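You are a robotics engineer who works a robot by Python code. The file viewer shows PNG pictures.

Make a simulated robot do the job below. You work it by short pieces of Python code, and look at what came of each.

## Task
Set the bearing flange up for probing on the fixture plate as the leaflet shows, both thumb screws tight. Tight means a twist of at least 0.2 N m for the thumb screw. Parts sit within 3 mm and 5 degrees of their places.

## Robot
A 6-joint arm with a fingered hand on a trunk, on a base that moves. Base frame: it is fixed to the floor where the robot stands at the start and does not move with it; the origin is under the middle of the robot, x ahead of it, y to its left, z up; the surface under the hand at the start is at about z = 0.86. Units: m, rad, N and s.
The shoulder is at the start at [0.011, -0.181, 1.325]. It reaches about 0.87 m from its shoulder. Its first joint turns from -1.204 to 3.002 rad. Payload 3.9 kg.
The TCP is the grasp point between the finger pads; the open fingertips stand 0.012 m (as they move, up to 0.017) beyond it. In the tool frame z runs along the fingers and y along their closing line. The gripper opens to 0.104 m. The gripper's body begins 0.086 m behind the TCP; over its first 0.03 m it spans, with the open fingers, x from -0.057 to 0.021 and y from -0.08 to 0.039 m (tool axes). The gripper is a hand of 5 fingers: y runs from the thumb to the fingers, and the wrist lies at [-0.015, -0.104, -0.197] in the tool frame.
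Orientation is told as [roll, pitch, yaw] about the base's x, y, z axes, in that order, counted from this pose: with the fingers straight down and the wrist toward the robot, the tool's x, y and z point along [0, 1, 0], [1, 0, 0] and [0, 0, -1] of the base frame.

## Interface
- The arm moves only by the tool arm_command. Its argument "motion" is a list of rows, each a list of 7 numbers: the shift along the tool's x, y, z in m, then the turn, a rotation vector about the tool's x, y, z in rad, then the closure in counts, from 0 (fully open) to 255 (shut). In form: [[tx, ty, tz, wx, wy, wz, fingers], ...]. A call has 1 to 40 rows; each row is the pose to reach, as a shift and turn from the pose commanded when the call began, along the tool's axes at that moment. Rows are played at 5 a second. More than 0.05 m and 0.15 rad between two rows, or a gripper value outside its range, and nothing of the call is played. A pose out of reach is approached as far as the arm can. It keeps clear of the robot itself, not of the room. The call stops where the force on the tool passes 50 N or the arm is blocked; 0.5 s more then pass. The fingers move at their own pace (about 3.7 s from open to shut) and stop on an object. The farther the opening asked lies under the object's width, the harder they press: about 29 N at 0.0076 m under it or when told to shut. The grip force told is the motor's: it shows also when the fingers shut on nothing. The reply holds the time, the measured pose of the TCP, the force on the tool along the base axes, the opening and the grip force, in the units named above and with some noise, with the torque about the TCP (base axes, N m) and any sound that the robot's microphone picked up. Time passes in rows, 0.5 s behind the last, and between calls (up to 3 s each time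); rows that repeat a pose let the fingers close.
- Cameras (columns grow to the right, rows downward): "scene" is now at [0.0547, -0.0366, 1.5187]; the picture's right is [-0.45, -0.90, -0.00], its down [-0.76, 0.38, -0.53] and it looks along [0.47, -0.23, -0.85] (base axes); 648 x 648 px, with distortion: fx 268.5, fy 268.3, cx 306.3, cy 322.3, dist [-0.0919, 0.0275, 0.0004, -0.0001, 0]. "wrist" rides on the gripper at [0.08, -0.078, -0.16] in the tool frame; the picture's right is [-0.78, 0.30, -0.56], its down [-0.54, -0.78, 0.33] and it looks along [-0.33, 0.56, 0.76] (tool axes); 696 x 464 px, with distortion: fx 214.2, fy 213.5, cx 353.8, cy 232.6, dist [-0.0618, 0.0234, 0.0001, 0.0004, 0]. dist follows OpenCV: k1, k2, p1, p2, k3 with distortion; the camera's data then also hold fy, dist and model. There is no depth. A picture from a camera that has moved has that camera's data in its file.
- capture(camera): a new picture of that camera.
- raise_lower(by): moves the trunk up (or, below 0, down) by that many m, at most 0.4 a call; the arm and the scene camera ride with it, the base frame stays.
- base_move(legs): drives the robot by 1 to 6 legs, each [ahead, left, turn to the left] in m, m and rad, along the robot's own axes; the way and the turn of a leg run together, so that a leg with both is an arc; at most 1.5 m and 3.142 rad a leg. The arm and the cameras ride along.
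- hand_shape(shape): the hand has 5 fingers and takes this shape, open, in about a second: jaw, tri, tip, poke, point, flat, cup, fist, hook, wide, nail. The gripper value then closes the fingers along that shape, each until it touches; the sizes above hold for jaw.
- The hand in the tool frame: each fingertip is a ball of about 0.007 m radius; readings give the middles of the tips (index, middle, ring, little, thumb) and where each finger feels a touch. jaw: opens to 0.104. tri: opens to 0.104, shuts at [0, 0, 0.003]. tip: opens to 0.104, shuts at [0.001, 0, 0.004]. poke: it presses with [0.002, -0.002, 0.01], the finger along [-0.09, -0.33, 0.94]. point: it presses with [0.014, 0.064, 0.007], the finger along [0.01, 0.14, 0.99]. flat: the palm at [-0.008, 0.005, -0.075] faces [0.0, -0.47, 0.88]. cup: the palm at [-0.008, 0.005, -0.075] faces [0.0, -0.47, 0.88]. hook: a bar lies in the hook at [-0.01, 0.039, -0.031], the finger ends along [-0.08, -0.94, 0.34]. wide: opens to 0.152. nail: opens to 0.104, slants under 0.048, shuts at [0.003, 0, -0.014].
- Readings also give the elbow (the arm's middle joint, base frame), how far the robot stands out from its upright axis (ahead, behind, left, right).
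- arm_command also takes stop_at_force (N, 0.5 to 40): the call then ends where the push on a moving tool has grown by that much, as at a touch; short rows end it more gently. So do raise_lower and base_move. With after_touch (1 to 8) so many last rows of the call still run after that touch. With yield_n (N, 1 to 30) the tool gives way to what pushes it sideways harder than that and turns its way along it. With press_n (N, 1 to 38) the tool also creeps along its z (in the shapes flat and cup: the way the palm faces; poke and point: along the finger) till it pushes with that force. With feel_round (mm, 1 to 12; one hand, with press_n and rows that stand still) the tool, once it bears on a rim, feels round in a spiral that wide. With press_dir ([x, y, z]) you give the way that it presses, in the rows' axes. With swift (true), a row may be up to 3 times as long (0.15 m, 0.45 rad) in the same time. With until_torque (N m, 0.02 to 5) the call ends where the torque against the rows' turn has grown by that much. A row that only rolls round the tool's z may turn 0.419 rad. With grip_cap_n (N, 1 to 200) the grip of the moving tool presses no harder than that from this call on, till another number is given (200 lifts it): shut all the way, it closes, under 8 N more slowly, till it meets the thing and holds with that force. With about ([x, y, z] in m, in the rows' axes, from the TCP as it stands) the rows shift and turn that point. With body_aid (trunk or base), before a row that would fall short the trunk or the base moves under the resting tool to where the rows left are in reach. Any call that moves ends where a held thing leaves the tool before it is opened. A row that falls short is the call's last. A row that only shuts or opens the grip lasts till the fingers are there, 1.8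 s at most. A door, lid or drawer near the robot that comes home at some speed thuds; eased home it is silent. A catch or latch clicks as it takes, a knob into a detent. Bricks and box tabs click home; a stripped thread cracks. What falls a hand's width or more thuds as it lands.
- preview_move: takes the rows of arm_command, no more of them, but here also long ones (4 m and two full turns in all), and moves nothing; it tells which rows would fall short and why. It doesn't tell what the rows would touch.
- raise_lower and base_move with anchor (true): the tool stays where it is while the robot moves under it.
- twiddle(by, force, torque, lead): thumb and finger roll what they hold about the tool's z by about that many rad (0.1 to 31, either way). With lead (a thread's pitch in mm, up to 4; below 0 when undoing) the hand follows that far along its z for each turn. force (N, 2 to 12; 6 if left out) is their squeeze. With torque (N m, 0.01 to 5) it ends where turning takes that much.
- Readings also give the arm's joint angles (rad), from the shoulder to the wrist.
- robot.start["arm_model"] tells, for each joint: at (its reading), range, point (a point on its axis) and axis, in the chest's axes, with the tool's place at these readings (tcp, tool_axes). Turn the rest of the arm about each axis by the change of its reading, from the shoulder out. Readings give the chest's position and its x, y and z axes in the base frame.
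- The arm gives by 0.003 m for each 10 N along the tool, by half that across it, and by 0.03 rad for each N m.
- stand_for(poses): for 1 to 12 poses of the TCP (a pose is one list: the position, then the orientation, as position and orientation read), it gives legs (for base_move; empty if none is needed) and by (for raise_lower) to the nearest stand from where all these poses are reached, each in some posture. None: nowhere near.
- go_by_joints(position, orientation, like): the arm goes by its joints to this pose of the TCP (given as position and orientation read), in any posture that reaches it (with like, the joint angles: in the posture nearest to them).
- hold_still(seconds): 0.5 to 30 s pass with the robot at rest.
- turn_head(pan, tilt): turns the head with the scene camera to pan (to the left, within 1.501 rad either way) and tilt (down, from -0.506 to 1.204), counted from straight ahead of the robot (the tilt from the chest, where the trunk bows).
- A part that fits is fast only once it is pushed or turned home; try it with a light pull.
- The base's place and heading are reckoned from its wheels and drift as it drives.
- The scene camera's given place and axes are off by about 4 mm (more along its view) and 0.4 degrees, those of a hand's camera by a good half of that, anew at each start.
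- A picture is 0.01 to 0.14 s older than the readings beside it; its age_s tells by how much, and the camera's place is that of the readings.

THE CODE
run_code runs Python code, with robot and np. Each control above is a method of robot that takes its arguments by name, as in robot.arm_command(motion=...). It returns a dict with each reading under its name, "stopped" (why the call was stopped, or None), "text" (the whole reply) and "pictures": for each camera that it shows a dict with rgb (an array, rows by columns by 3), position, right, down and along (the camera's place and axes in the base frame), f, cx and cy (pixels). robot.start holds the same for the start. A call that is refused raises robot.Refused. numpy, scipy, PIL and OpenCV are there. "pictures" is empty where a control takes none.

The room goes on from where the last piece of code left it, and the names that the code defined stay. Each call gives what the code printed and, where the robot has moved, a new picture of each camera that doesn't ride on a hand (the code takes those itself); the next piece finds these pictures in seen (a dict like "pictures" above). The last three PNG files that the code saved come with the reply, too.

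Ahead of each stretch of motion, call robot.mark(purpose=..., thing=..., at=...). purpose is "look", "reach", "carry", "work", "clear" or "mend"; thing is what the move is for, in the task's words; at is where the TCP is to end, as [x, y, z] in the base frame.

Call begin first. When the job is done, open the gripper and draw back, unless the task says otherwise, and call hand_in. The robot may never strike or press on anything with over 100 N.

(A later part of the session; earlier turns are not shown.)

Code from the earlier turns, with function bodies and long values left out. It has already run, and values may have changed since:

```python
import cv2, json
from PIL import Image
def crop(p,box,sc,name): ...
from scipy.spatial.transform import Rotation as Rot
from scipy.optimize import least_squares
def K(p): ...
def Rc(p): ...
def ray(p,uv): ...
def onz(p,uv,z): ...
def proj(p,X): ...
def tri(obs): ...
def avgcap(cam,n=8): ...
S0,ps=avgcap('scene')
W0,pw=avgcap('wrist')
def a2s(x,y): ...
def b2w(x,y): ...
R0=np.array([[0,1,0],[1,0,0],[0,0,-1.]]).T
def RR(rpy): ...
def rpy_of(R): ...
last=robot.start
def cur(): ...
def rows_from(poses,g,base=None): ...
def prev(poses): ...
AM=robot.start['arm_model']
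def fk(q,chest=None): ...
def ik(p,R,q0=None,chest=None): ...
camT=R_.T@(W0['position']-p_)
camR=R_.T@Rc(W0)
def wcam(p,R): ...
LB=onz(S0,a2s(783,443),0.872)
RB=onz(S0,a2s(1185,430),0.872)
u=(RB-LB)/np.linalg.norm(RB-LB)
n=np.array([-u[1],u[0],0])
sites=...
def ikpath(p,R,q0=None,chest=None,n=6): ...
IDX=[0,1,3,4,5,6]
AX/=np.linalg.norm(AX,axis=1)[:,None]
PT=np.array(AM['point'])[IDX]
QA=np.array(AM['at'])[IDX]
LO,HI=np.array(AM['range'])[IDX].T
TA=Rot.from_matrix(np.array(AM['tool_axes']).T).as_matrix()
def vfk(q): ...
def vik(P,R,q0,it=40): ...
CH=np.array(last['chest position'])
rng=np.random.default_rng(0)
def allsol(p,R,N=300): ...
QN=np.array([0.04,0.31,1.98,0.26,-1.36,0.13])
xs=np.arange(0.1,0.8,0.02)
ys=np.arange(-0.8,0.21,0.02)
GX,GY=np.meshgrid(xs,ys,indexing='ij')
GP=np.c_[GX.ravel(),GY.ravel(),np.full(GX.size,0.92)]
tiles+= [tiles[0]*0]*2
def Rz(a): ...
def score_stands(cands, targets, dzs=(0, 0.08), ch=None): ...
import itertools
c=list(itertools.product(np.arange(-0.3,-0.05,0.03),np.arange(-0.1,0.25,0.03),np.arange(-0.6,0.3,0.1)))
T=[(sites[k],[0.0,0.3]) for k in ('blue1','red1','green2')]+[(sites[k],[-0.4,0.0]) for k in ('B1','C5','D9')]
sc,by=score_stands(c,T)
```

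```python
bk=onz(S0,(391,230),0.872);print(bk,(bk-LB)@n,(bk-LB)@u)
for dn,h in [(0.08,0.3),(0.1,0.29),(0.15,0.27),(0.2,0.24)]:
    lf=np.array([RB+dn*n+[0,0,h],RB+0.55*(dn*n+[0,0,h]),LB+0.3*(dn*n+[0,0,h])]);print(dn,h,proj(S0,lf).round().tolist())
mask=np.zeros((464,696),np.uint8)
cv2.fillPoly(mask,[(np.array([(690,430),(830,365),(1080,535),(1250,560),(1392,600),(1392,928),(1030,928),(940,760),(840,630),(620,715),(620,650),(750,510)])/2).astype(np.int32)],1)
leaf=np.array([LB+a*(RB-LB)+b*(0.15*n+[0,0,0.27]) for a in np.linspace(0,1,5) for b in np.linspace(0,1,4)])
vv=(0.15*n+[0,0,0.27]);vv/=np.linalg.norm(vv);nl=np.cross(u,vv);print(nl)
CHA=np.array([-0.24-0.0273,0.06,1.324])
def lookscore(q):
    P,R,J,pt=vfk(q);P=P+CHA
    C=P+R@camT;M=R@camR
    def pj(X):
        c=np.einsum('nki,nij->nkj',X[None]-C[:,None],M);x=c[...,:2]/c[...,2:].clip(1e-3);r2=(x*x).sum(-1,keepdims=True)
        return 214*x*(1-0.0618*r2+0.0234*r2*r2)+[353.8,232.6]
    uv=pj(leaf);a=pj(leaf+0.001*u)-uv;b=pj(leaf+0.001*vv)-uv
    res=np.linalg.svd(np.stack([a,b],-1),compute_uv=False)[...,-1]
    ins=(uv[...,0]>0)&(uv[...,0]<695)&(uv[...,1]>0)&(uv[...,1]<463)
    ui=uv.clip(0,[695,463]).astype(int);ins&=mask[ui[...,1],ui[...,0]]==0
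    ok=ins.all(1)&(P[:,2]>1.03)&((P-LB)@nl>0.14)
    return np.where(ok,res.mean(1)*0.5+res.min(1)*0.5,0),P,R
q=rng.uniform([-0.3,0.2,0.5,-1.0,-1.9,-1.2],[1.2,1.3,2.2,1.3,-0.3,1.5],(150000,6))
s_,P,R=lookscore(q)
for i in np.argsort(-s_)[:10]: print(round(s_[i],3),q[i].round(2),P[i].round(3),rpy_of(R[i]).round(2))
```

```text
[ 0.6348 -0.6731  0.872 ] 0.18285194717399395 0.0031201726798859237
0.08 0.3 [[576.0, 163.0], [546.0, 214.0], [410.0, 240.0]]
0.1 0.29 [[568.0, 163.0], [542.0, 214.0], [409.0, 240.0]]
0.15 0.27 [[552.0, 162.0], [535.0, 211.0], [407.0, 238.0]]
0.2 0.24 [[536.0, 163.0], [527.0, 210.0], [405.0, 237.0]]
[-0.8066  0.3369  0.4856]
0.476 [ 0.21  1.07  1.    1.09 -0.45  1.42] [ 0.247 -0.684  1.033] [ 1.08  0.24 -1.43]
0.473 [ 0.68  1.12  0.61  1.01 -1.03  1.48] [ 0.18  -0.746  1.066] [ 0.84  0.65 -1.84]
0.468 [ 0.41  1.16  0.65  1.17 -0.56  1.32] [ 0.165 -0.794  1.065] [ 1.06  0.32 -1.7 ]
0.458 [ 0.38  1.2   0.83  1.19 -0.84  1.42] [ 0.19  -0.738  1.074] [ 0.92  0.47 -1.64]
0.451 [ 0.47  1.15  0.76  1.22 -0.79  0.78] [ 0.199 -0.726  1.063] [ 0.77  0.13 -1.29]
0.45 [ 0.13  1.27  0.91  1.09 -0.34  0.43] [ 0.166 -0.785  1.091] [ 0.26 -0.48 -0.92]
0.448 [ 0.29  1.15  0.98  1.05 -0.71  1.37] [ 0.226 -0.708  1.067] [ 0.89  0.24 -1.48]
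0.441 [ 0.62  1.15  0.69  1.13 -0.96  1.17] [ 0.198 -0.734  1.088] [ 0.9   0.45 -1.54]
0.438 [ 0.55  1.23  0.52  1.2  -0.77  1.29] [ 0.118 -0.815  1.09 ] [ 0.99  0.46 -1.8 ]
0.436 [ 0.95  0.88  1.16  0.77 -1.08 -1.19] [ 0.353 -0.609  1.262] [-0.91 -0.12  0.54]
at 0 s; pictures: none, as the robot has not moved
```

```python
tp=np.array([0.61,-0.13,1.05]);to=[0,0,0.2]
q,e,s=vik((tp-CH)[None],RR(to)[None],QN);print(q,e,s)
qs=np.array(last['joint angles'])[IDX]
path=qs+np.linspace(0,1,11)[:,None]*(q[0]-qs);P,R,J,pt=vfk(path)
print(np.c_[P+CH,pt[:,2]+CH,pt[:,4]+CH].round(2))
def q7(q): return [float(v) for v in (q[0],q[1],0,q[2],q[3],q[4],q[5])]
def show(r,full=False):
    if full: print(r['text']);return
    print('t',r['time'],'p',r['position'],'o',r['orientation'],'F',r['wrist_force'],'M',r['moment'],'w',r['grip_width'],'gf',r['grip_force'],'stop',r['stopped'])
    known=('time','position','orientation','wrist_force','moment','grip_width','grip_force','shape','fingertips','joint angles','elbow','trunk travel','robot x','stands out','chest','head pan')
    for l in r['text'].split('\n'):
        if not l.startswith(known): print('   ',l)
robot.mark(purpose='reach',thing='blue locating post',at=tp.tolist())
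last=robot.go_by_joints(position=tp.tolist(),orientation=to,like=q7(q[0]));show(last,True)
S1,_=avgcap('scene');W1,_=avgcap('wrist')
crop(S1,(390,150,570,280),7,'a.png');crop(W1,(0,0,696,464),2,'b.png')
```

```text
[[ 0.7015 -0.2035  1.4994 -0.0803 -1.5647 -0.1444]] [0.] [0.1447]
[[ 0.47 -0.34  1.07  0.13 -0.47  1.44  0.36 -0.36  1.27]
 [ 0.49 -0.41  1.1   0.08 -0.5   1.39  0.36 -0.4   1.28]
 [ 0.5  -0.47  1.12  0.04 -0.51  1.33  0.34 -0.44  1.28]
 [ 0.5  -0.51  1.11  0.03 -0.51  1.26  0.34 -0.46  1.26]
 [ 0.49 -0.54  1.09  0.03 -0.49  1.19  0.34 -0.47  1.24]
 [ 0.5  -0.53  1.06  0.05 -0.45  1.13  0.35 -0.46  1.21]
 [ 0.52 -0.5   1.02  0.09 -0.4   1.08  0.38 -0.43  1.19]
 [ 0.54 -0.44  1.    0.13 -0.33  1.06  0.41 -0.39  1.17]
 [ 0.57 -0.35  0.99  0.18 -0.26  1.05  0.45 -0.33  1.18]
 [ 0.6  -0.24  1.01  0.22 -0.19  1.06  0.49 -0.25  1.2 ]
 [ 0.61 -0.13  1.05  0.24 -0.12  1.1   0.51 -0.17  1.25]]
time: 6.3
position: [0.6094, -0.1296, 1.0499]
orientation: [-0.001, 0.001, 0.198]
wrist_force: [0.3, 0.1, 0.0]
moment: [-0.03, -0.01, 0.01]
grip_width: 0.1037
grip_force: 0.1
shape: jaw
fingertips: [[0.0065, 0.0577, 0.003], [-0.0112, 0.0589, 0.0038], [-0.0278, 0.0591, -0.0005], [-0.0434, 0.0571, -0.0193], [-0.0004, -0.0584, 0.0021]]
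joint angles: [0.707, -0.209, 0.0, 1.504, -0.093, -1.571, -0.145]
elbow: [0.2442, -0.1124, 1.0966]
trunk travel left (down, up): [-0.426, 0.031]
robot x, y, heading: [-0.0004, -0.0038, 0.0]
stands out: [0.688, 0.284, 0.284, 0.284]
chest position: [-0.026, -0.0024, 1.3245]
chest axes: [[1.0, 0.0, -0.0046], [0.0, 1.0, 0.0014], [0.0046, -0.0014, 1.0]]
head pan, tilt: [-0.461, 1.011]
at 6 s; pictures: scene, a.png, b.png
```

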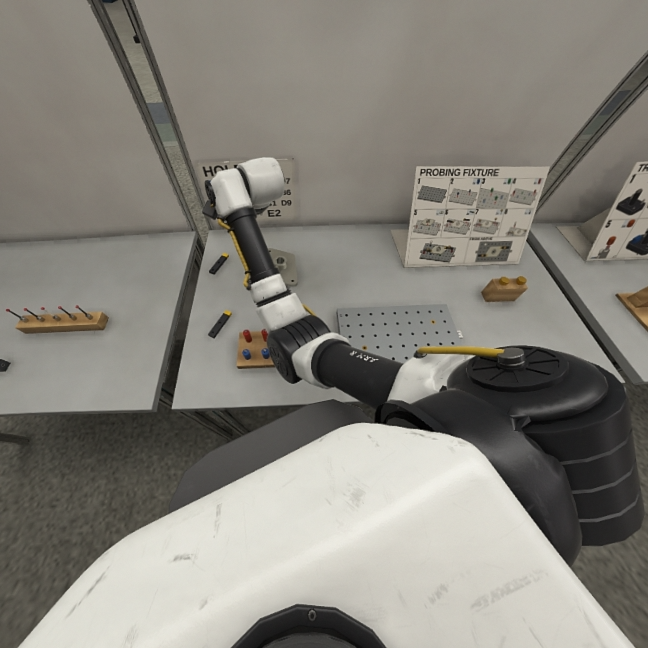

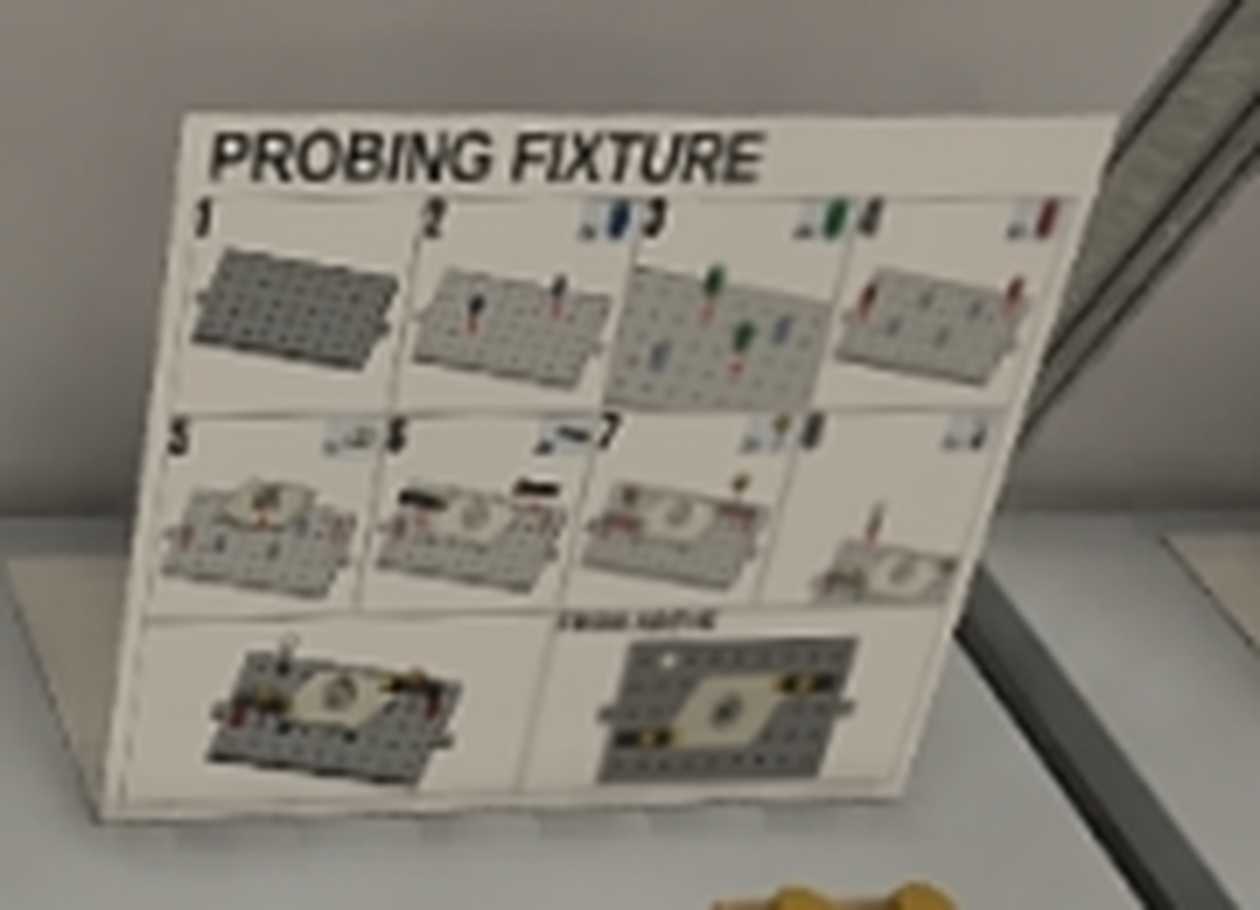

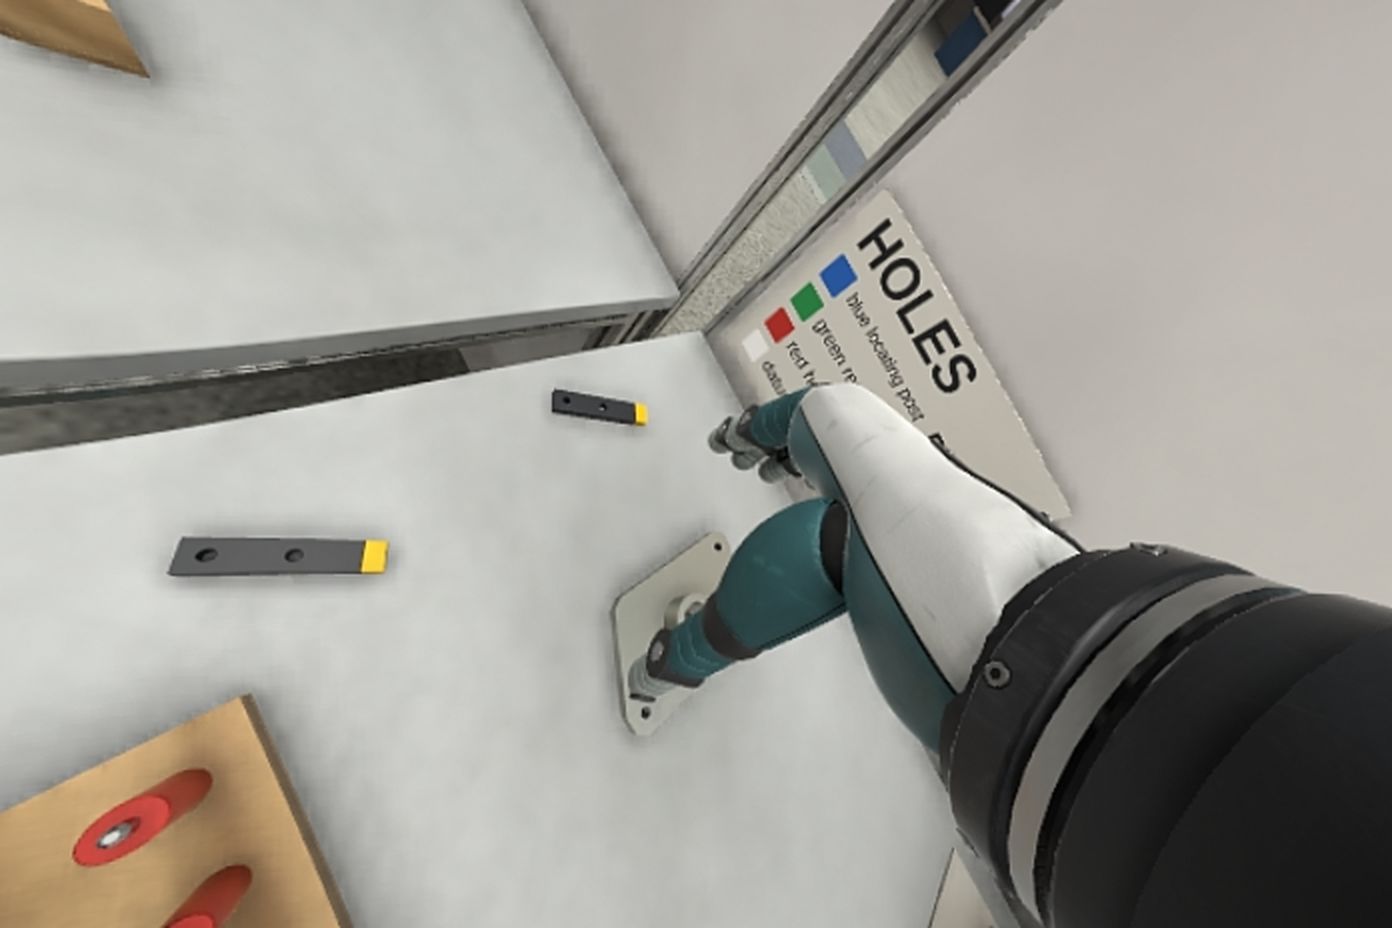

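```python
robot.mark(purpose='reach',thing='blue locating post',at=[0.37,-0.07,1.05])
last=robot.base_move(legs=[[-0.24,0.06,0]]);show(last,True)
last=robot.hand_shape(shape='tri');show(last,True)
S2,_=avgcap('scene');W2,_=avgcap('wrist')
crop(W2,(0,0,696,464),2,'b.png')
```

```text
time: 8.8
position: [0.3749, -0.0652, 1.0487]
orientation: [-0.001, 0.001, 0.2]
wrist_force: [0.5, -0.4, -0.2]
moment: [-0.04, -0.01, 0.0]
grip_width: 0.1037
grip_force: 0.0
shape: jaw
fingertips: [[0.0065, 0.0577, 0.003], [-0.0112, 0.0589, 0.0038], [-0.0278, 0.0591, -0.0005], [-0.0434, 0.0571, -0.0193], [-0.0004, -0.0584, 0.0021]]
joint angles: [0.709, -0.209, 0.0, 1.501, -0.091, -1.571, -0.145]
elbow: [0.0104, -0.048, 1.0972]
trunk travel left (down, up): [-0.427, 0.03]
robot x, y, heading: [-0.2374, 0.0602, 0.007]
stands out: [0.689, 0.325, 0.284, 0.284]
chest position: [-0.2641, 0.0612, 1.3228]
chest axes: [[1.0, 0.002, -0.0046], [-0.002, 1.0, 0.0014], [0.0046, -0.0014, 1.0]]
head pan, tilt: [-0.461, 1.011]
time: 9.7
position: [0.3747, -0.0654, 1.0489]
orientation: [-0.001, 0.001, 0.2]
wrist_force: [-0.3, -0.3, -0.2]
moment: [-0.02, -0.02, 0.01]
grip_width: 0.1025
grip_force: 0.0
shape: tri
fingertips: [[0.0081, 0.0583, 0.0029], [-0.0094, 0.0591, 0.0036], [-0.0255, -0.0064, -0.0518], [-0.0366, -0.0104, -0.0561], [-0.0004, -0.0584, 0.0021]]
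joint angles: [0.707, -0.209, 0.0, 1.504, -0.093, -1.571, -0.145]
elbow: [0.0076, -0.0499, 1.0983]
trunk travel left (down, up): [-0.427, 0.03]
robot x, y, heading: [-0.2373, 0.0601, 0.007]
stands out: [0.688, 0.325, 0.284, 0.284]
chest position: [-0.2638, 0.0609, 1.3228]
chest axes: [[1.0, 0.002, -0.0047], [-0.002, 1.0, 0.0015], [0.0047, -0.0015, 1.0]]
head pan, tilt: [-0.461, 1.011]
at 10 s; pictures: scene, b.png
```

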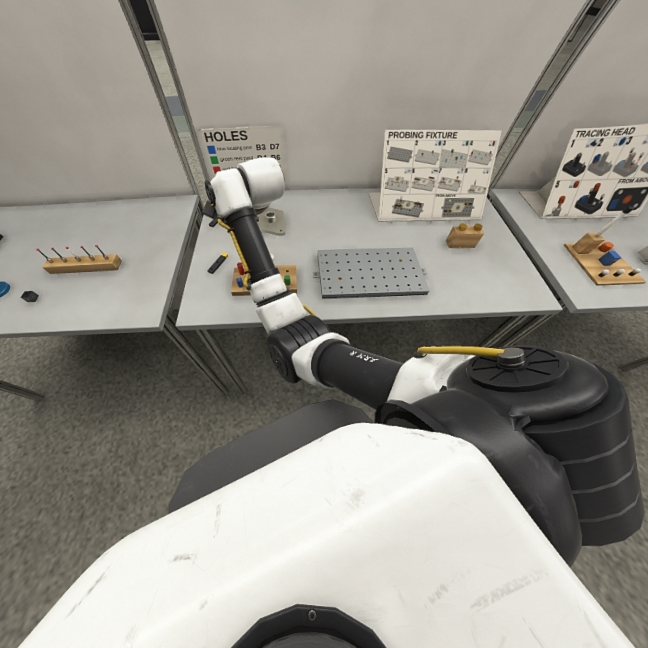

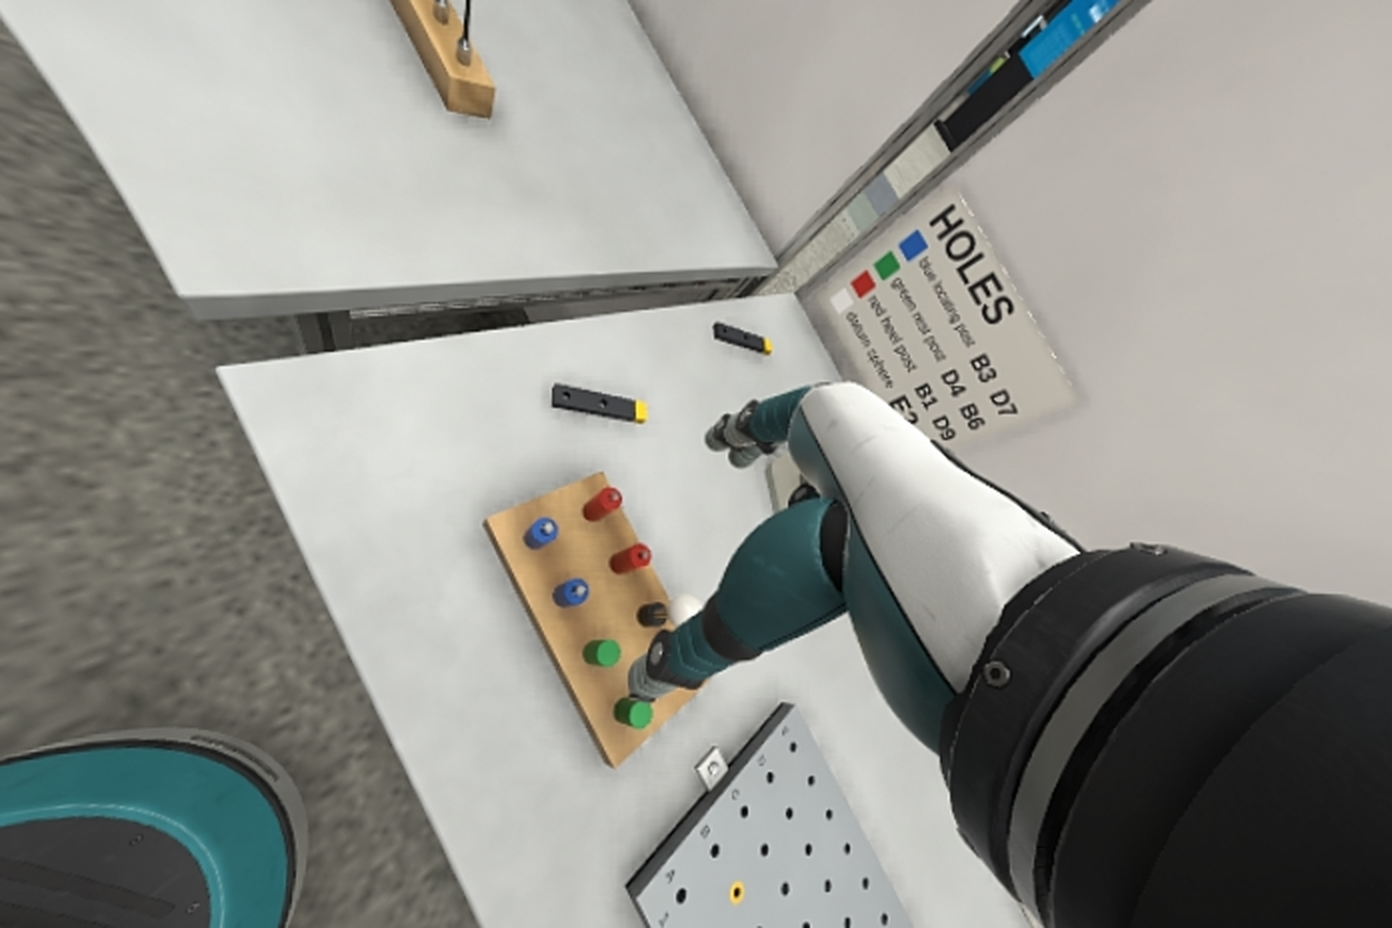

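```python
def gcrop(p,c,h,sc,marks=(),grid=True):
    x0,y0=int(c[0]-h[0]),int(c[1]-h[1])
    im=np.array(Image.fromarray(p['rgb']).crop((x0,y0,x0+2*h[0],y0+2*h[1])).resize((2*h[0]*sc,2*h[1]*sc),Image.BICUBIC))
    f=lambda uv:(int(round((uv[0]-x0+.5)*sc-.5)),int(round((uv[1]-y0+.5)*sc-.5)))
    if grid:
        for x in range((x0//10+1)*10,x0+2*h[0],10):
            X=f((x,0))[0];cv2.line(im,(X,0),(X,8),(255,255,0),1);cv2.putText(im,str(x),(X-14,22),0,0.42,(255,255,0),1)
        for y in range((y0//10+1)*10,y0+2*h[1],10):
            Y=f((0,y))[1];cv2.line(im,(0,Y),(8,Y),(255,255,0),1);cv2.putText(im,str(y),(10,Y+4),0,0.42,(255,255,0),1)
    for m in marks:
        m=np.array(m).reshape(-1,2)
        for uv in m:
            if np.isfinite(uv).all() and np.abs(uv).max()<5000: cv2.circle(im,f(uv),1 if len(m)>12 else 2,(255,0,255),-1)
    return im
def save(im,nm): Image.fromarray(im).save(nm)
def blob(p,uv,r,it=4):
    g=p['rgbf'].max(2);uv=np.array(uv,float)
    for k in range(it):
        R_=int(r+3);x0,y0=int(round(uv[0])),int(round(uv[1]))
        if x0-R_<0 or y0-R_<0 or x0+R_>=g.shape[1] or y0+R_>=g.shape[0]: return None
        yy,xx=np.mgrid[y0-R_:y0+R_+1,x0-R_:x0+R_+1];w=g[y0-R_:y0+R_+1,x0-R_:x0+R_+1];d=np.hypot(xx-uv[0],yy-uv[1])
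        ring=w[(d>r)&(d<r+1.6)];bg=np.median(ring);mn=w[d<=r].min()
        if mn>0.7*bg: return None
        wt=np.clip((bg*0.88-w)/(bg*0.88-mn)/0.8,0,1)*(d<=r)
        uv=np.array([(wt*xx).sum(),(wt*yy).sum()])/wt.sum()
    if np.percentile(ring,5)<0.75*bg: return None
    return uv
def holeX(pl,r,c):
    a=pl[3];uu=np.array([np.sin(a),-np.cos(a),0]);nn=np.array([np.cos(a),np.sin(a),0])
    return np.array(pl[:3])+pl[4]*(np.multiply.outer(np.array(c)-4,uu)+np.multiply.outer(np.array(r)-2,nn))
def findholes(p,seeds,z=0.888):
    # seeds {(r,c):uv}
    A=np.array([[r,c,1] for r,c in seeds],float);B=np.array([onz(p,uv,z) for uv in seeds.values()])
    out={}
    for k in range(3):
        M=np.linalg.lstsq(A,B,rcond=None)[0];out={}
        for r in range(5):
            for c in range(9):
                X=np.array([r,c,1])@M
                if (X-p['position'])@p['along']<0.05: continue
                uv=proj(p,X);rad=np.linalg.norm(proj(p,X+0.0035*np.array([[1,0,0],[0,1,0],[.7,.7,0],[.7,-.7,0]]))-uv,axis=1).max()+1.3
                if rad>25: continue
                b=blob(p,uv,rad)
                if b is not None and np.linalg.norm(b-uv)<(3 if k==0 else 1.2): out[(r,c)]=b
        A=np.array([[r,c,1] for r,c in out],float);B=np.array([onz(p,uv,z) for uv in out.values()])
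    return out
views={}
views['S0']=dict(p=S0,cam='s',st=0,h=findholes(S0,{(4,0):a2s(580,612),(0,0):a2s(604,772),(4,8):a2s(911,598),(0,8):a2s(967,752)}),f={})
views['S1']=dict(p=S1,cam='s',st=0,h=findholes(S1,{(4,0):a2s(582,612),(0,0):a2s(606,772),(4,8):a2s(913,598),(0,8):a2s(969,752)}),f={})
views['W0']=dict(p=W0,cam='w',st=0,h=findholes(W0,{(4,0):b2w(469,691),(1,0):b2w(269,868),(4,5):b2w(631,876),(3,3):b2w(560,899)}),f={})
views['W2']=dict(p=W2,cam='w',st=1,h=findholes(W2,{(4,0):b2w(793,747),(0,0):b2w(681,895),(3,4):b2w(884,919),(1,1):b2w(737,892)}),f={})
views['W1']=dict(p=W1,cam='w',st=0,h={},f={})
for k,v in views.items(): print(k,len(v['h']))
save(gcrop(S2,(372,272),(70,35),9),'a.png')
save(gcrop(W2,(350,350),(120,114),6,[list(views['W2']['h'].values())]),'b.png')
save(gcrop(S0,(275,345),(50,32),13),'c.png')
```

```text
S0 45
S1 35
W0 36
W2 45
W1 0
at 10 s; pictures: a.png, b.png, c.png
```

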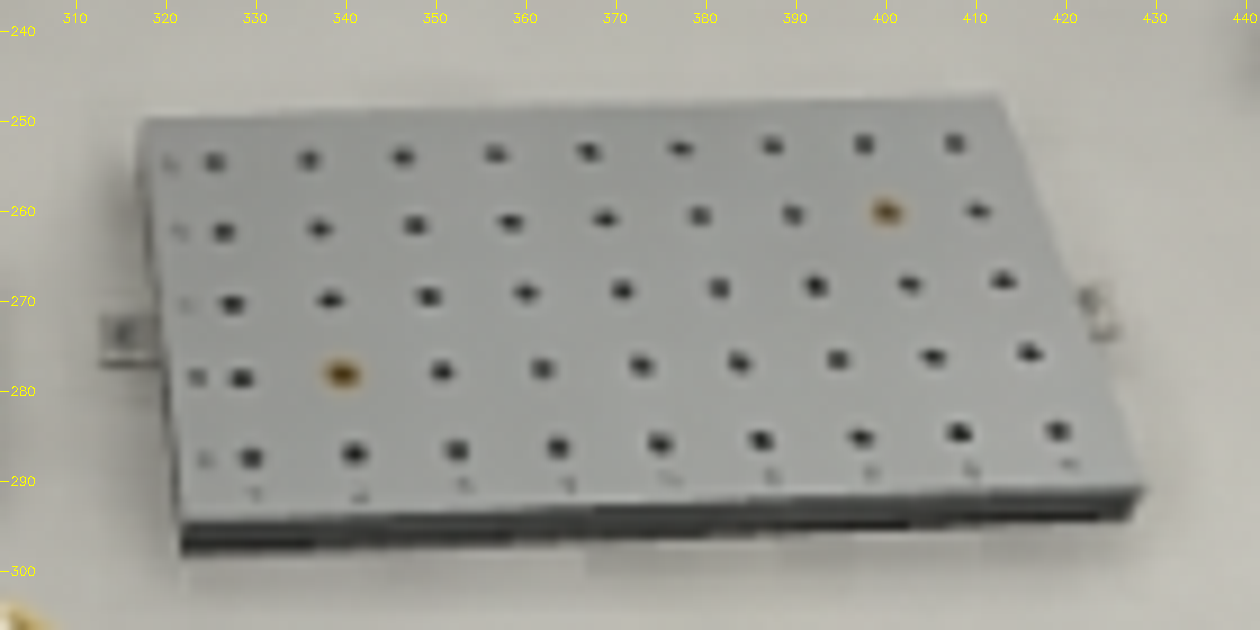

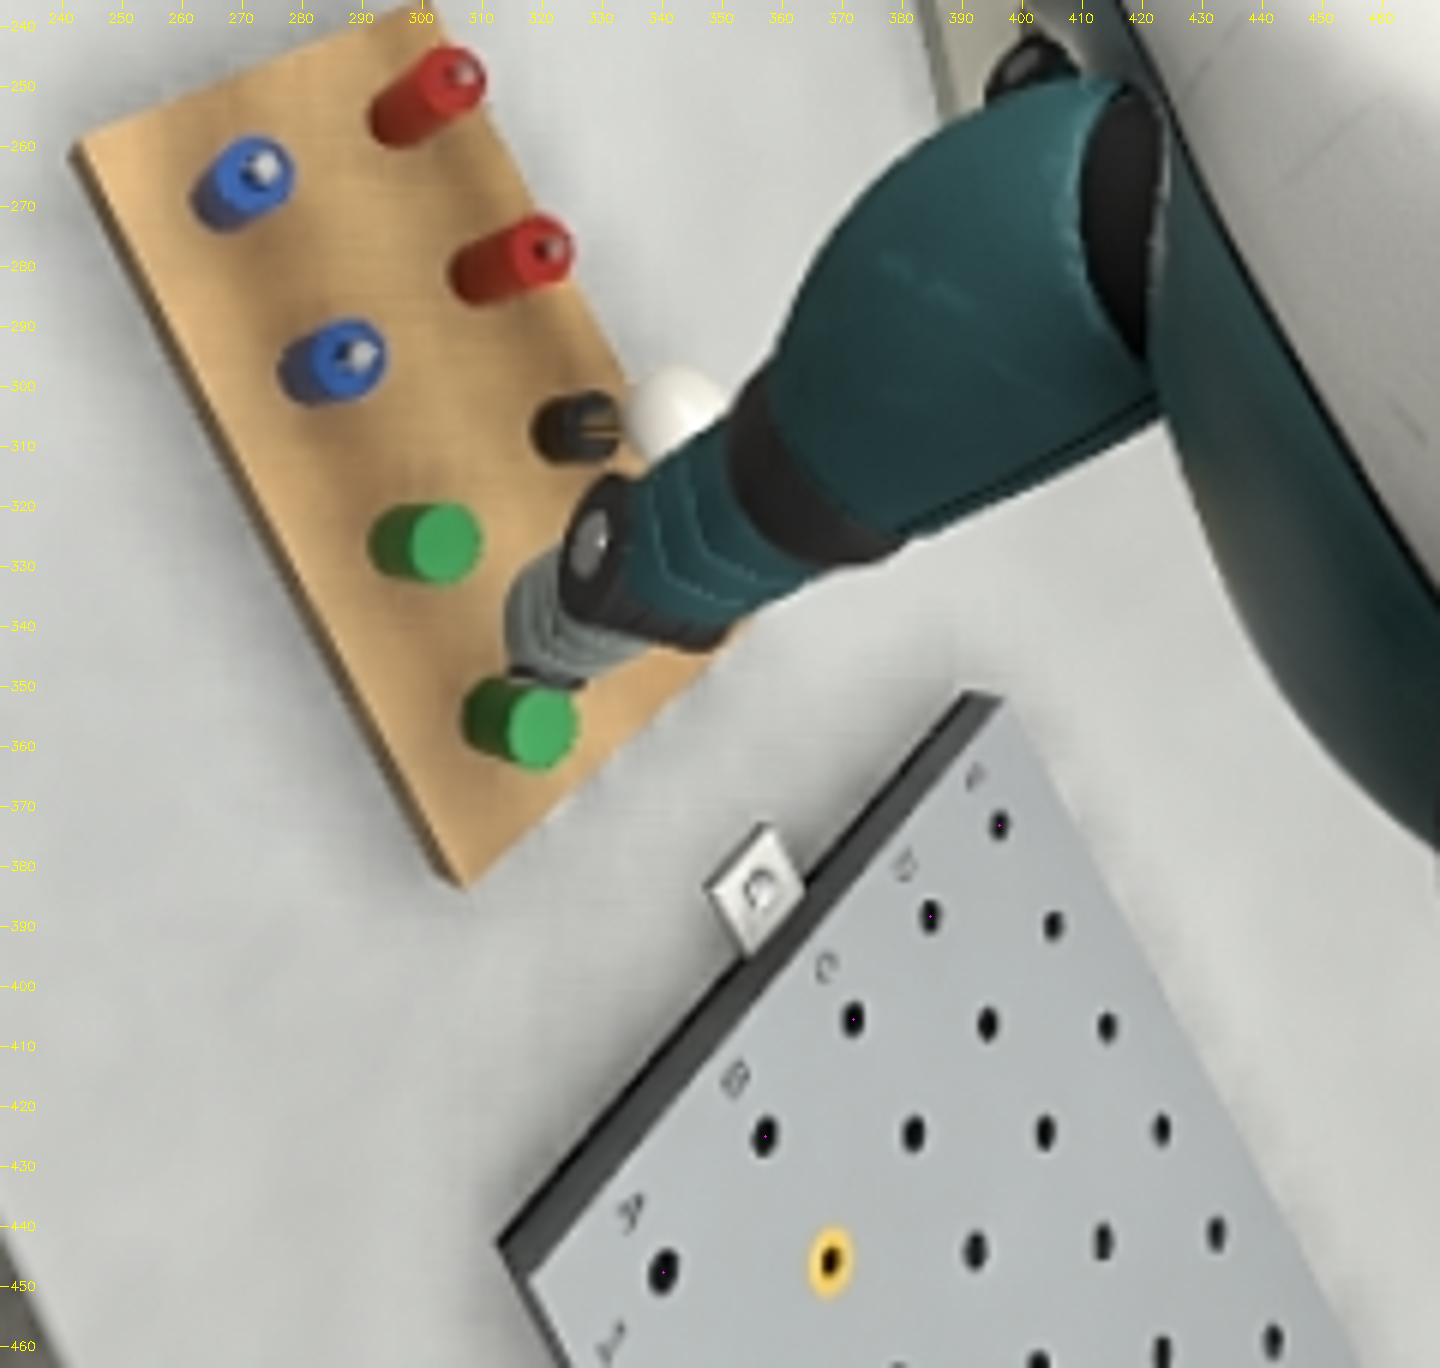

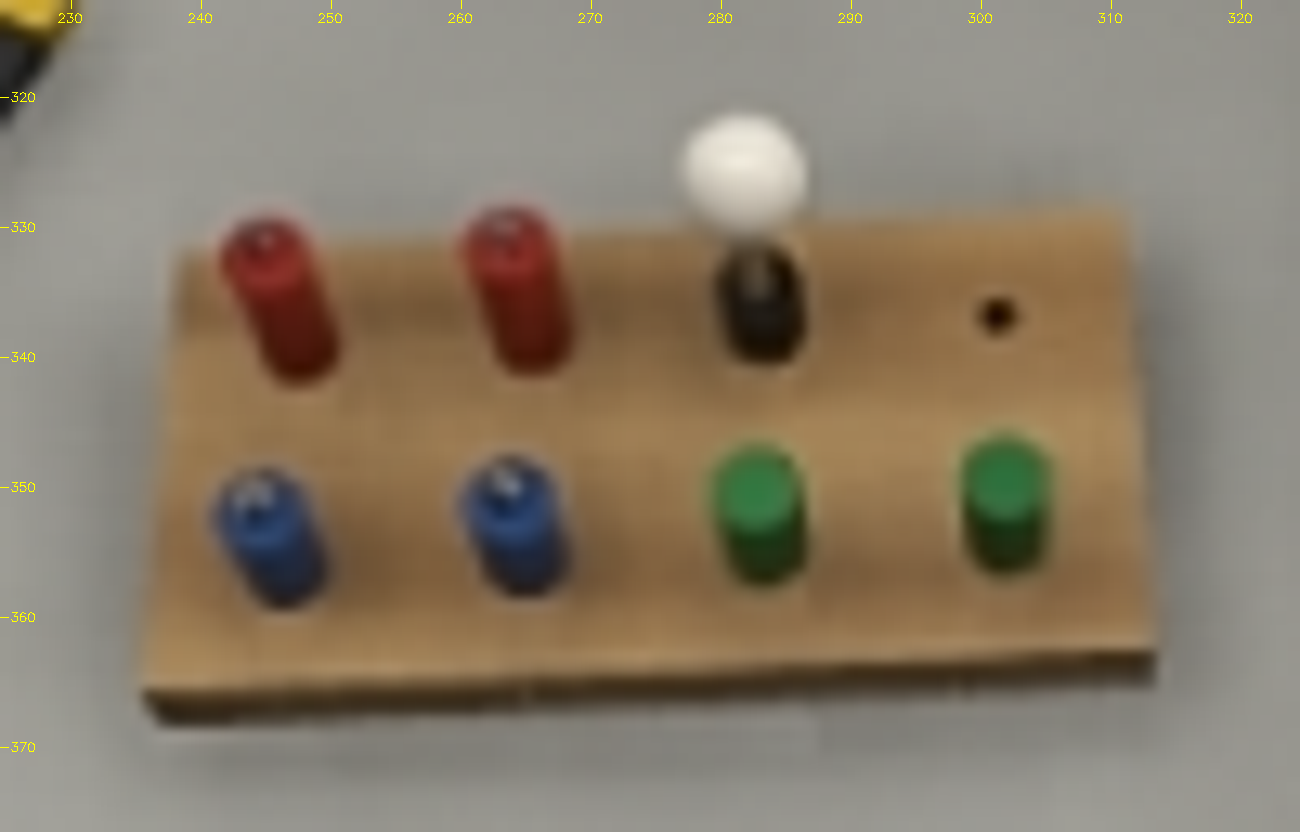

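```python
views['W0']['h']=findholes(W0,{(4,0):b2w(469,691),(1,0):b2w(269,868),(4,5):b2w(631,876),(3,4):b2w(560,899)})
views['W2']['h']=findholes(W2,{(4,0):b2w(793,747),(0,0):b2w(681,895),(4,5):b2w(884,919),(1,1):b2w(737,892)})
views['S2']=dict(p=S2,cam='s',st=1,h=findholes(S2,{(4,0):(325.5,254.5),(0,0):(329.5,287.5),(4,8):(407.7,252.5),(0,8):(419.2,284.5)}),f={})
for k,v in views.items(): print(k,len(v['h']))
def addb(v,name,uv,r):
    b=blob(views[v]['p'],uv,r)
    if b is None: print('no blob',v,name);b=np.array(uv,float)
    views[v]['f'][name]=b
addb('S0','fh1',a2s(310,388),2.5);addb('S0','fh2',a2s(392,493),2.5);addb('W0','fh1',b2w(579,305),3);addb('W0','fh2',b2w(509,420),4);addb('W1','fh1',b2w(718,546),3.5);addb('W1','fh2',b2w(645,713),4)
addb('S0','rh',(301.3,336.7),2.7);addb('W0','rh',b2w(206,611),8)
views['S0']['f'].update(g1=(282.8,350.2),g2=(302.1,349.4),b1t=(244.2,350.3),b2t=(263.6,349.5),r1t=(244.6,330.7),r2t=(263.6,330.0))
views['W2']['f'].update(g1=(304.2,326.4),g2=(320.2,357.3),b1t=(274,263.4),b2t=(290.2,294.7),r1t=(307.4,248.0),r2t=(322.4,276.8))
def corr(p,m,st=None,e=None):
    d=dict(p);R=Rc(p);pos=np.array(p['position'])+R@m[:3];R=R@Rot.from_rotvec(m[3:6]).as_matrix()
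    if e is not None: pos=pos+e[:3];R=Rot.from_rotvec(e[3:]).as_matrix()@R
    if st is not None: Q=Rz(st[3]);pos=Q@pos+st[:3];R=Q@R
    d['position']=pos;d['right'],d['down'],d['along']=R.T
    d['f']=p['f']*(1+m[6]);d['fy']=p['fy']*(1+m[6]);d['cx']=p['cx']+m[7];d['cy']=p['cy']+m[8];d['dist']=np.array(p['dist'])+[m[9],0,0,0,0]
    return d
CAL={'s':np.zeros(10),'w':np.zeros(10),'pl':np.array([0.26,-0.42,0.888,-0.41,0.035])}
SIG={'s':np.array([.004,.004,.006,.007,.007,.007,.003,1,1,.003]),'w':np.array([.0025,.0025,.003,.004,.004,.004,.003,1,1,.003])}
def bundle(ref,verbose=True):
    sts=sorted({v['st'] for v in views.values()}-{ref})
    fn=sorted({k for v in views.values() for k in v['f']});fn=[k for k in fn if sum(k in v['f'] for v in views.values())>1]
    x={'s':CAL['s'],'w':CAL['w'],'pl':CAL['pl']};sg=dict(SIG)
    for s in sts: x['st%d'%s]=np.zeros(4);sg['st%d'%s]=np.array([.006,.006,.0007,.01])
    for k in fn: x['f_'+k]=tri([(v['p'],v['f'][k]) for v in views.values() if k in v['f']])[0]
    for k in views: x['e_'+k]=CAL.get('e_'+k,np.zeros(6));sg['e_'+k]=np.array([.0003]*3+[.0008]*3)
    keys=list(x);ix=np.cumsum([0]+[len(x[k]) for k in keys])
    un=lambda v:{k:v[ix[i]:ix[i+1]] for i,k in enumerate(keys)}
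    def vres(d,k):
        v=views[k];c=corr(v['p'],d[v['cam']],d.get('st%d'%v['st']),d['e_'+k]);X=[];U=[];Wt=[]
        if v['h']:
            rc=np.array(list(v['h']));X+=list(holeX(d['pl'],rc[:,0],rc[:,1]));U+=list(v['h'].values());Wt+=[1/0.2]*len(rc)
        for f in v['f']:
            if f in fn: X.append(d['f_'+f]);U.append(v['f'][f]);Wt.append(1/0.35)
        if not X: return np.zeros((0,2)),np.zeros(0)
        return proj(c,X).reshape(-1,2)-np.array(U),np.array(Wt)
    def res(v):
        d=un(v);r=[d[k]/sg[k] for k in sg]
        for k in views: e,w=vres(d,k);r.append((e*w[:,None]).ravel())
        return np.concatenate(r)
    x0=np.concatenate([x[k] for k in keys])
    from scipy.sparse import lil_matrix
    def jac(v):
        d=un(v);blocks=[];
        for k in sg:
            J=np.zeros((len(sg[k]),len(v)));i=keys.index(k);J[:,ix[i]:ix[i+1]]=np.diag(1/sg[k]);blocks.append(J)
        for k,vw in views.items():
            e0,w=vres(d,k);J=np.zeros((e0.size,len(v)))
            for kk in [vw['cam'],'pl','st%d'%vw['st'],'e_'+k]+['f_'+f for f in vw['f']]:
                if kk not in d: continue
                i=keys.index(kk)
                for j in range(len(d[kk])):
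                    dd=dict(d);dd[kk]=d[kk].copy();dd[kk][j]+=1e-6;J[:,ix[i]+j]=((vres(dd,k)[0]-e0)*w[:,None]).ravel()/1e-6
            blocks.append(J)
        return np.vstack(blocks)
    r=least_squares(res,x0,jac,loss='soft_l1',f_scale=2,x_scale='jac',max_nfev=25);d=un(r.x)
    sd=un(np.sqrt(np.diag(np.linalg.inv(r.jac.T@r.jac))))
    CAL.clear();CAL.update(d)
    for k in keys:
        if (verbose and not k.startswith('e_')) or k=='pl': print(k,d[k],'+-',sd[k])
    for k in (views if verbose else list(views)[-2:]): e,w=vres(d,k);print(k,len(w),'rms',np.sqrt((e**2).mean()).round(2) if len(w) else None,d['e_'+k])
def cc(p,cam='w',st=None): return corr(p,CAL[cam],CAL.get('st%s'%st))
def cv_(k): v=views[k];return corr(v['p'],CAL[v['cam']],CAL.get('st%d'%v['st']),CAL['e_'+k])
bundle(1)
```

```text
S0 45
S1 35
W0 16
W2 15
W1 0
S2 45
s [-0.0021  0.0015  0.0036 -0.003  -0.0022  0.0015 -0.0008 -0.0201 -0.9128  0.0002] +- [0.0023 0.0024 0.0035 0.0032 0.0031 0.0024 0.0028 0.8217 0.9077 0.0026]
w [ 0.0009 -0.0001 -0.0006 -0.0003 -0.0002  0.0009 -0.     -0.5576 -0.637   0.0007] +- [0.0022 0.0022 0.0029 0.0029 0.0025 0.0023 0.0026 0.5836 0.6649 0.0016]
pl [ 0.2588 -0.4142  0.8785 -0.4099  0.035 ] +- [0.0031 0.0033 0.0034 0.0029 0.0002]
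st0 [-0.0012  0.002   0.0004  0.0019] +- [0.0011 0.0011 0.0005 0.0013]
f_b1t [ 0.3838 -0.0189  0.9095] +- [0.0038 0.0025 0.0069]
f_b2t [ 0.3646 -0.0639  0.9091] +- [0.0032 0.0026 0.0054]
f_fh1 [ 0.7246 -0.2172  0.8698] +- [0.0043 0.0035 0.0037]
f_fh2 [ 0.5682 -0.2325  0.8706] +- [0.0037 0.0032 0.0034]
f_g1 [ 0.3436 -0.1072  0.9054] +- [0.003  0.0027 0.0046]
f_g2 [ 0.3242 -0.1515  0.9048] +- [0.0029 0.0028 0.0041]
f_r1t [ 0.428  -0.0393  0.9245] +- [0.0052 0.0027 0.0085]
f_r2t [ 0.4102 -0.0841  0.9216] +- [0.0038 0.0028 0.0058]
f_rh [ 0.3702 -0.1706  0.8791] +- [0.0031 0.0028 0.0037]
S0 54 rms 0.06 [ 0.0001 -0.0001 -0.      0.     -0.0001 -0.    ]
S1 35 rms 0.06 [-0.      0.      0.     -0.     -0.     -0.0001]
W0 19 rms 0.04 [ 0.     -0.      0.0001 -0.0002 -0.0001 -0.    ]
W2 21 rms 0.05 [ 0.0001 -0.0001 -0.0001 -0.0001 -0.0001  0.    ]
W1 2 rms 0.1 [-0.0001  0.0001 -0.0001  0.0002  0.0002 -0.    ]
S2 45 rms 0.08 [-0.0001  0.     -0.      0.0001  0.0001  0.0001]
at 10 s; pictures: none, as the robot has not moved
```

```python
from scipy.spatial.transform import Slerp
G=0
def cnt(w): return float(np.clip(255*(1-w/0.104),0,255))
def mkpath(wps,v=0.04,w=0.12,blend=0.02,nmin=2):
    p0,Rb=cur();P=[p0]+[np.array(p,float) for p,o in wps];Rs=[Rb]+[RR(o) if np.ndim(o)==1 else o for p,o in wps]
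    L=[max(np.linalg.norm(P[i+1]-P[i])/v,np.linalg.norm(Rot.from_matrix(Rs[i].T@Rs[i+1]).as_rotvec())/w,1e-3) for i in range(len(wps))]
    s=np.r_[0,np.cumsum(L)];T=s[-1];sl=Slerp(s,Rot.from_matrix(Rs));P=np.array(P)
    N=max(nmin,int(np.ceil(T+2)));sp=np.minimum(1,np.minimum(np.arange(N)+.6,N-np.arange(N)-.4)/2.0);t=np.cumsum(sp)/sp.sum()*T
    out=[]
    for ti in t:
        ti=min(ti,T);b=min(blend/v,ti,T-ti);tt=np.clip(ti+np.linspace(-b,b,9),0,T)
        out.append((np.array([np.interp(tt,s,P[:,k]).mean() for k in range(3)]),sl(tt).mean().as_matrix()))
    return out
def move(wps,g=None,v=0.04,w=0.12,blend=0.02,gstart=0.0,check=True,**kw):
    global last,G
    ps=mkpath(wps,v,w,blend);g=G if g is None else g
    gs=G+(g-G)*np.clip((np.linspace(0,1,len(ps)+1)[1:]-gstart)/max(0.6-gstart,0.2),0,1)
    rows=rows_from(ps,gs)
    if check:
        t=robot.preview_move(motion=rows)['text']
        if 'would fall short: row' in t: raise RuntimeError(t)
    last=robot.arm_command(motion=rows,**kw);G=g;show(last);return last
def still(g=None,n=1,**kw):
    global last,G
    if g is not None: G=g
    last=robot.arm_command(motion=[[0,0,0,0,0,0,G]]*n,**kw);show(last);return last
def mark(pu,th,at): robot.mark(purpose=pu,thing=th,at=[round(float(x),4) for x in at])
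b1=CAL['f_b1t'].copy()
tp=np.r_[b1[:2],0.935];mark('reach','blue locating post',[*b1[:2],0.899])
move([(tp,[0,0,0.3])],g=cnt(0.036));print(last['fingertips'],last['joint angles'])
W3,_=avgcap('wrist');c=cc(W3);p_,R_=cur();ft=np.array(last['fingertips'])@R_.T+p_
save(gcrop(W3,(345,290),(90,80),7,[proj(c,ft[[0,1,4]]),proj(c,[CAL['f_'+k] for k in('b1t','b2t','r1t','r2t','g1','g2')])]),'a.png')
crop(W3,(0,0,696,464),2,'b.png')
```

```text
t 11.4 p [0.3814, -0.0193, 0.9364] o [-0.003, 0.004, 0.302] F [0.4, -0.5, 0.1] M [-0.01, 0.02, 0.03] w 0.0359 gf 0.1 stop None
    joints allow a turn about the tool's z of: [0.0, -1.047]
[[0.0094, 0.0238, 0.0041], [-0.0089, 0.0249, 0.0048], [-0.0247, -0.0062, -0.055], [-0.0365, -0.0088, -0.0626], [0.0002, -0.0256, 0.003]] [0.614, -0.258, 0.0, 1.26, -0.087, -1.25, -0.22]
at 11 s; pictures: scene, a.png, b.png
```

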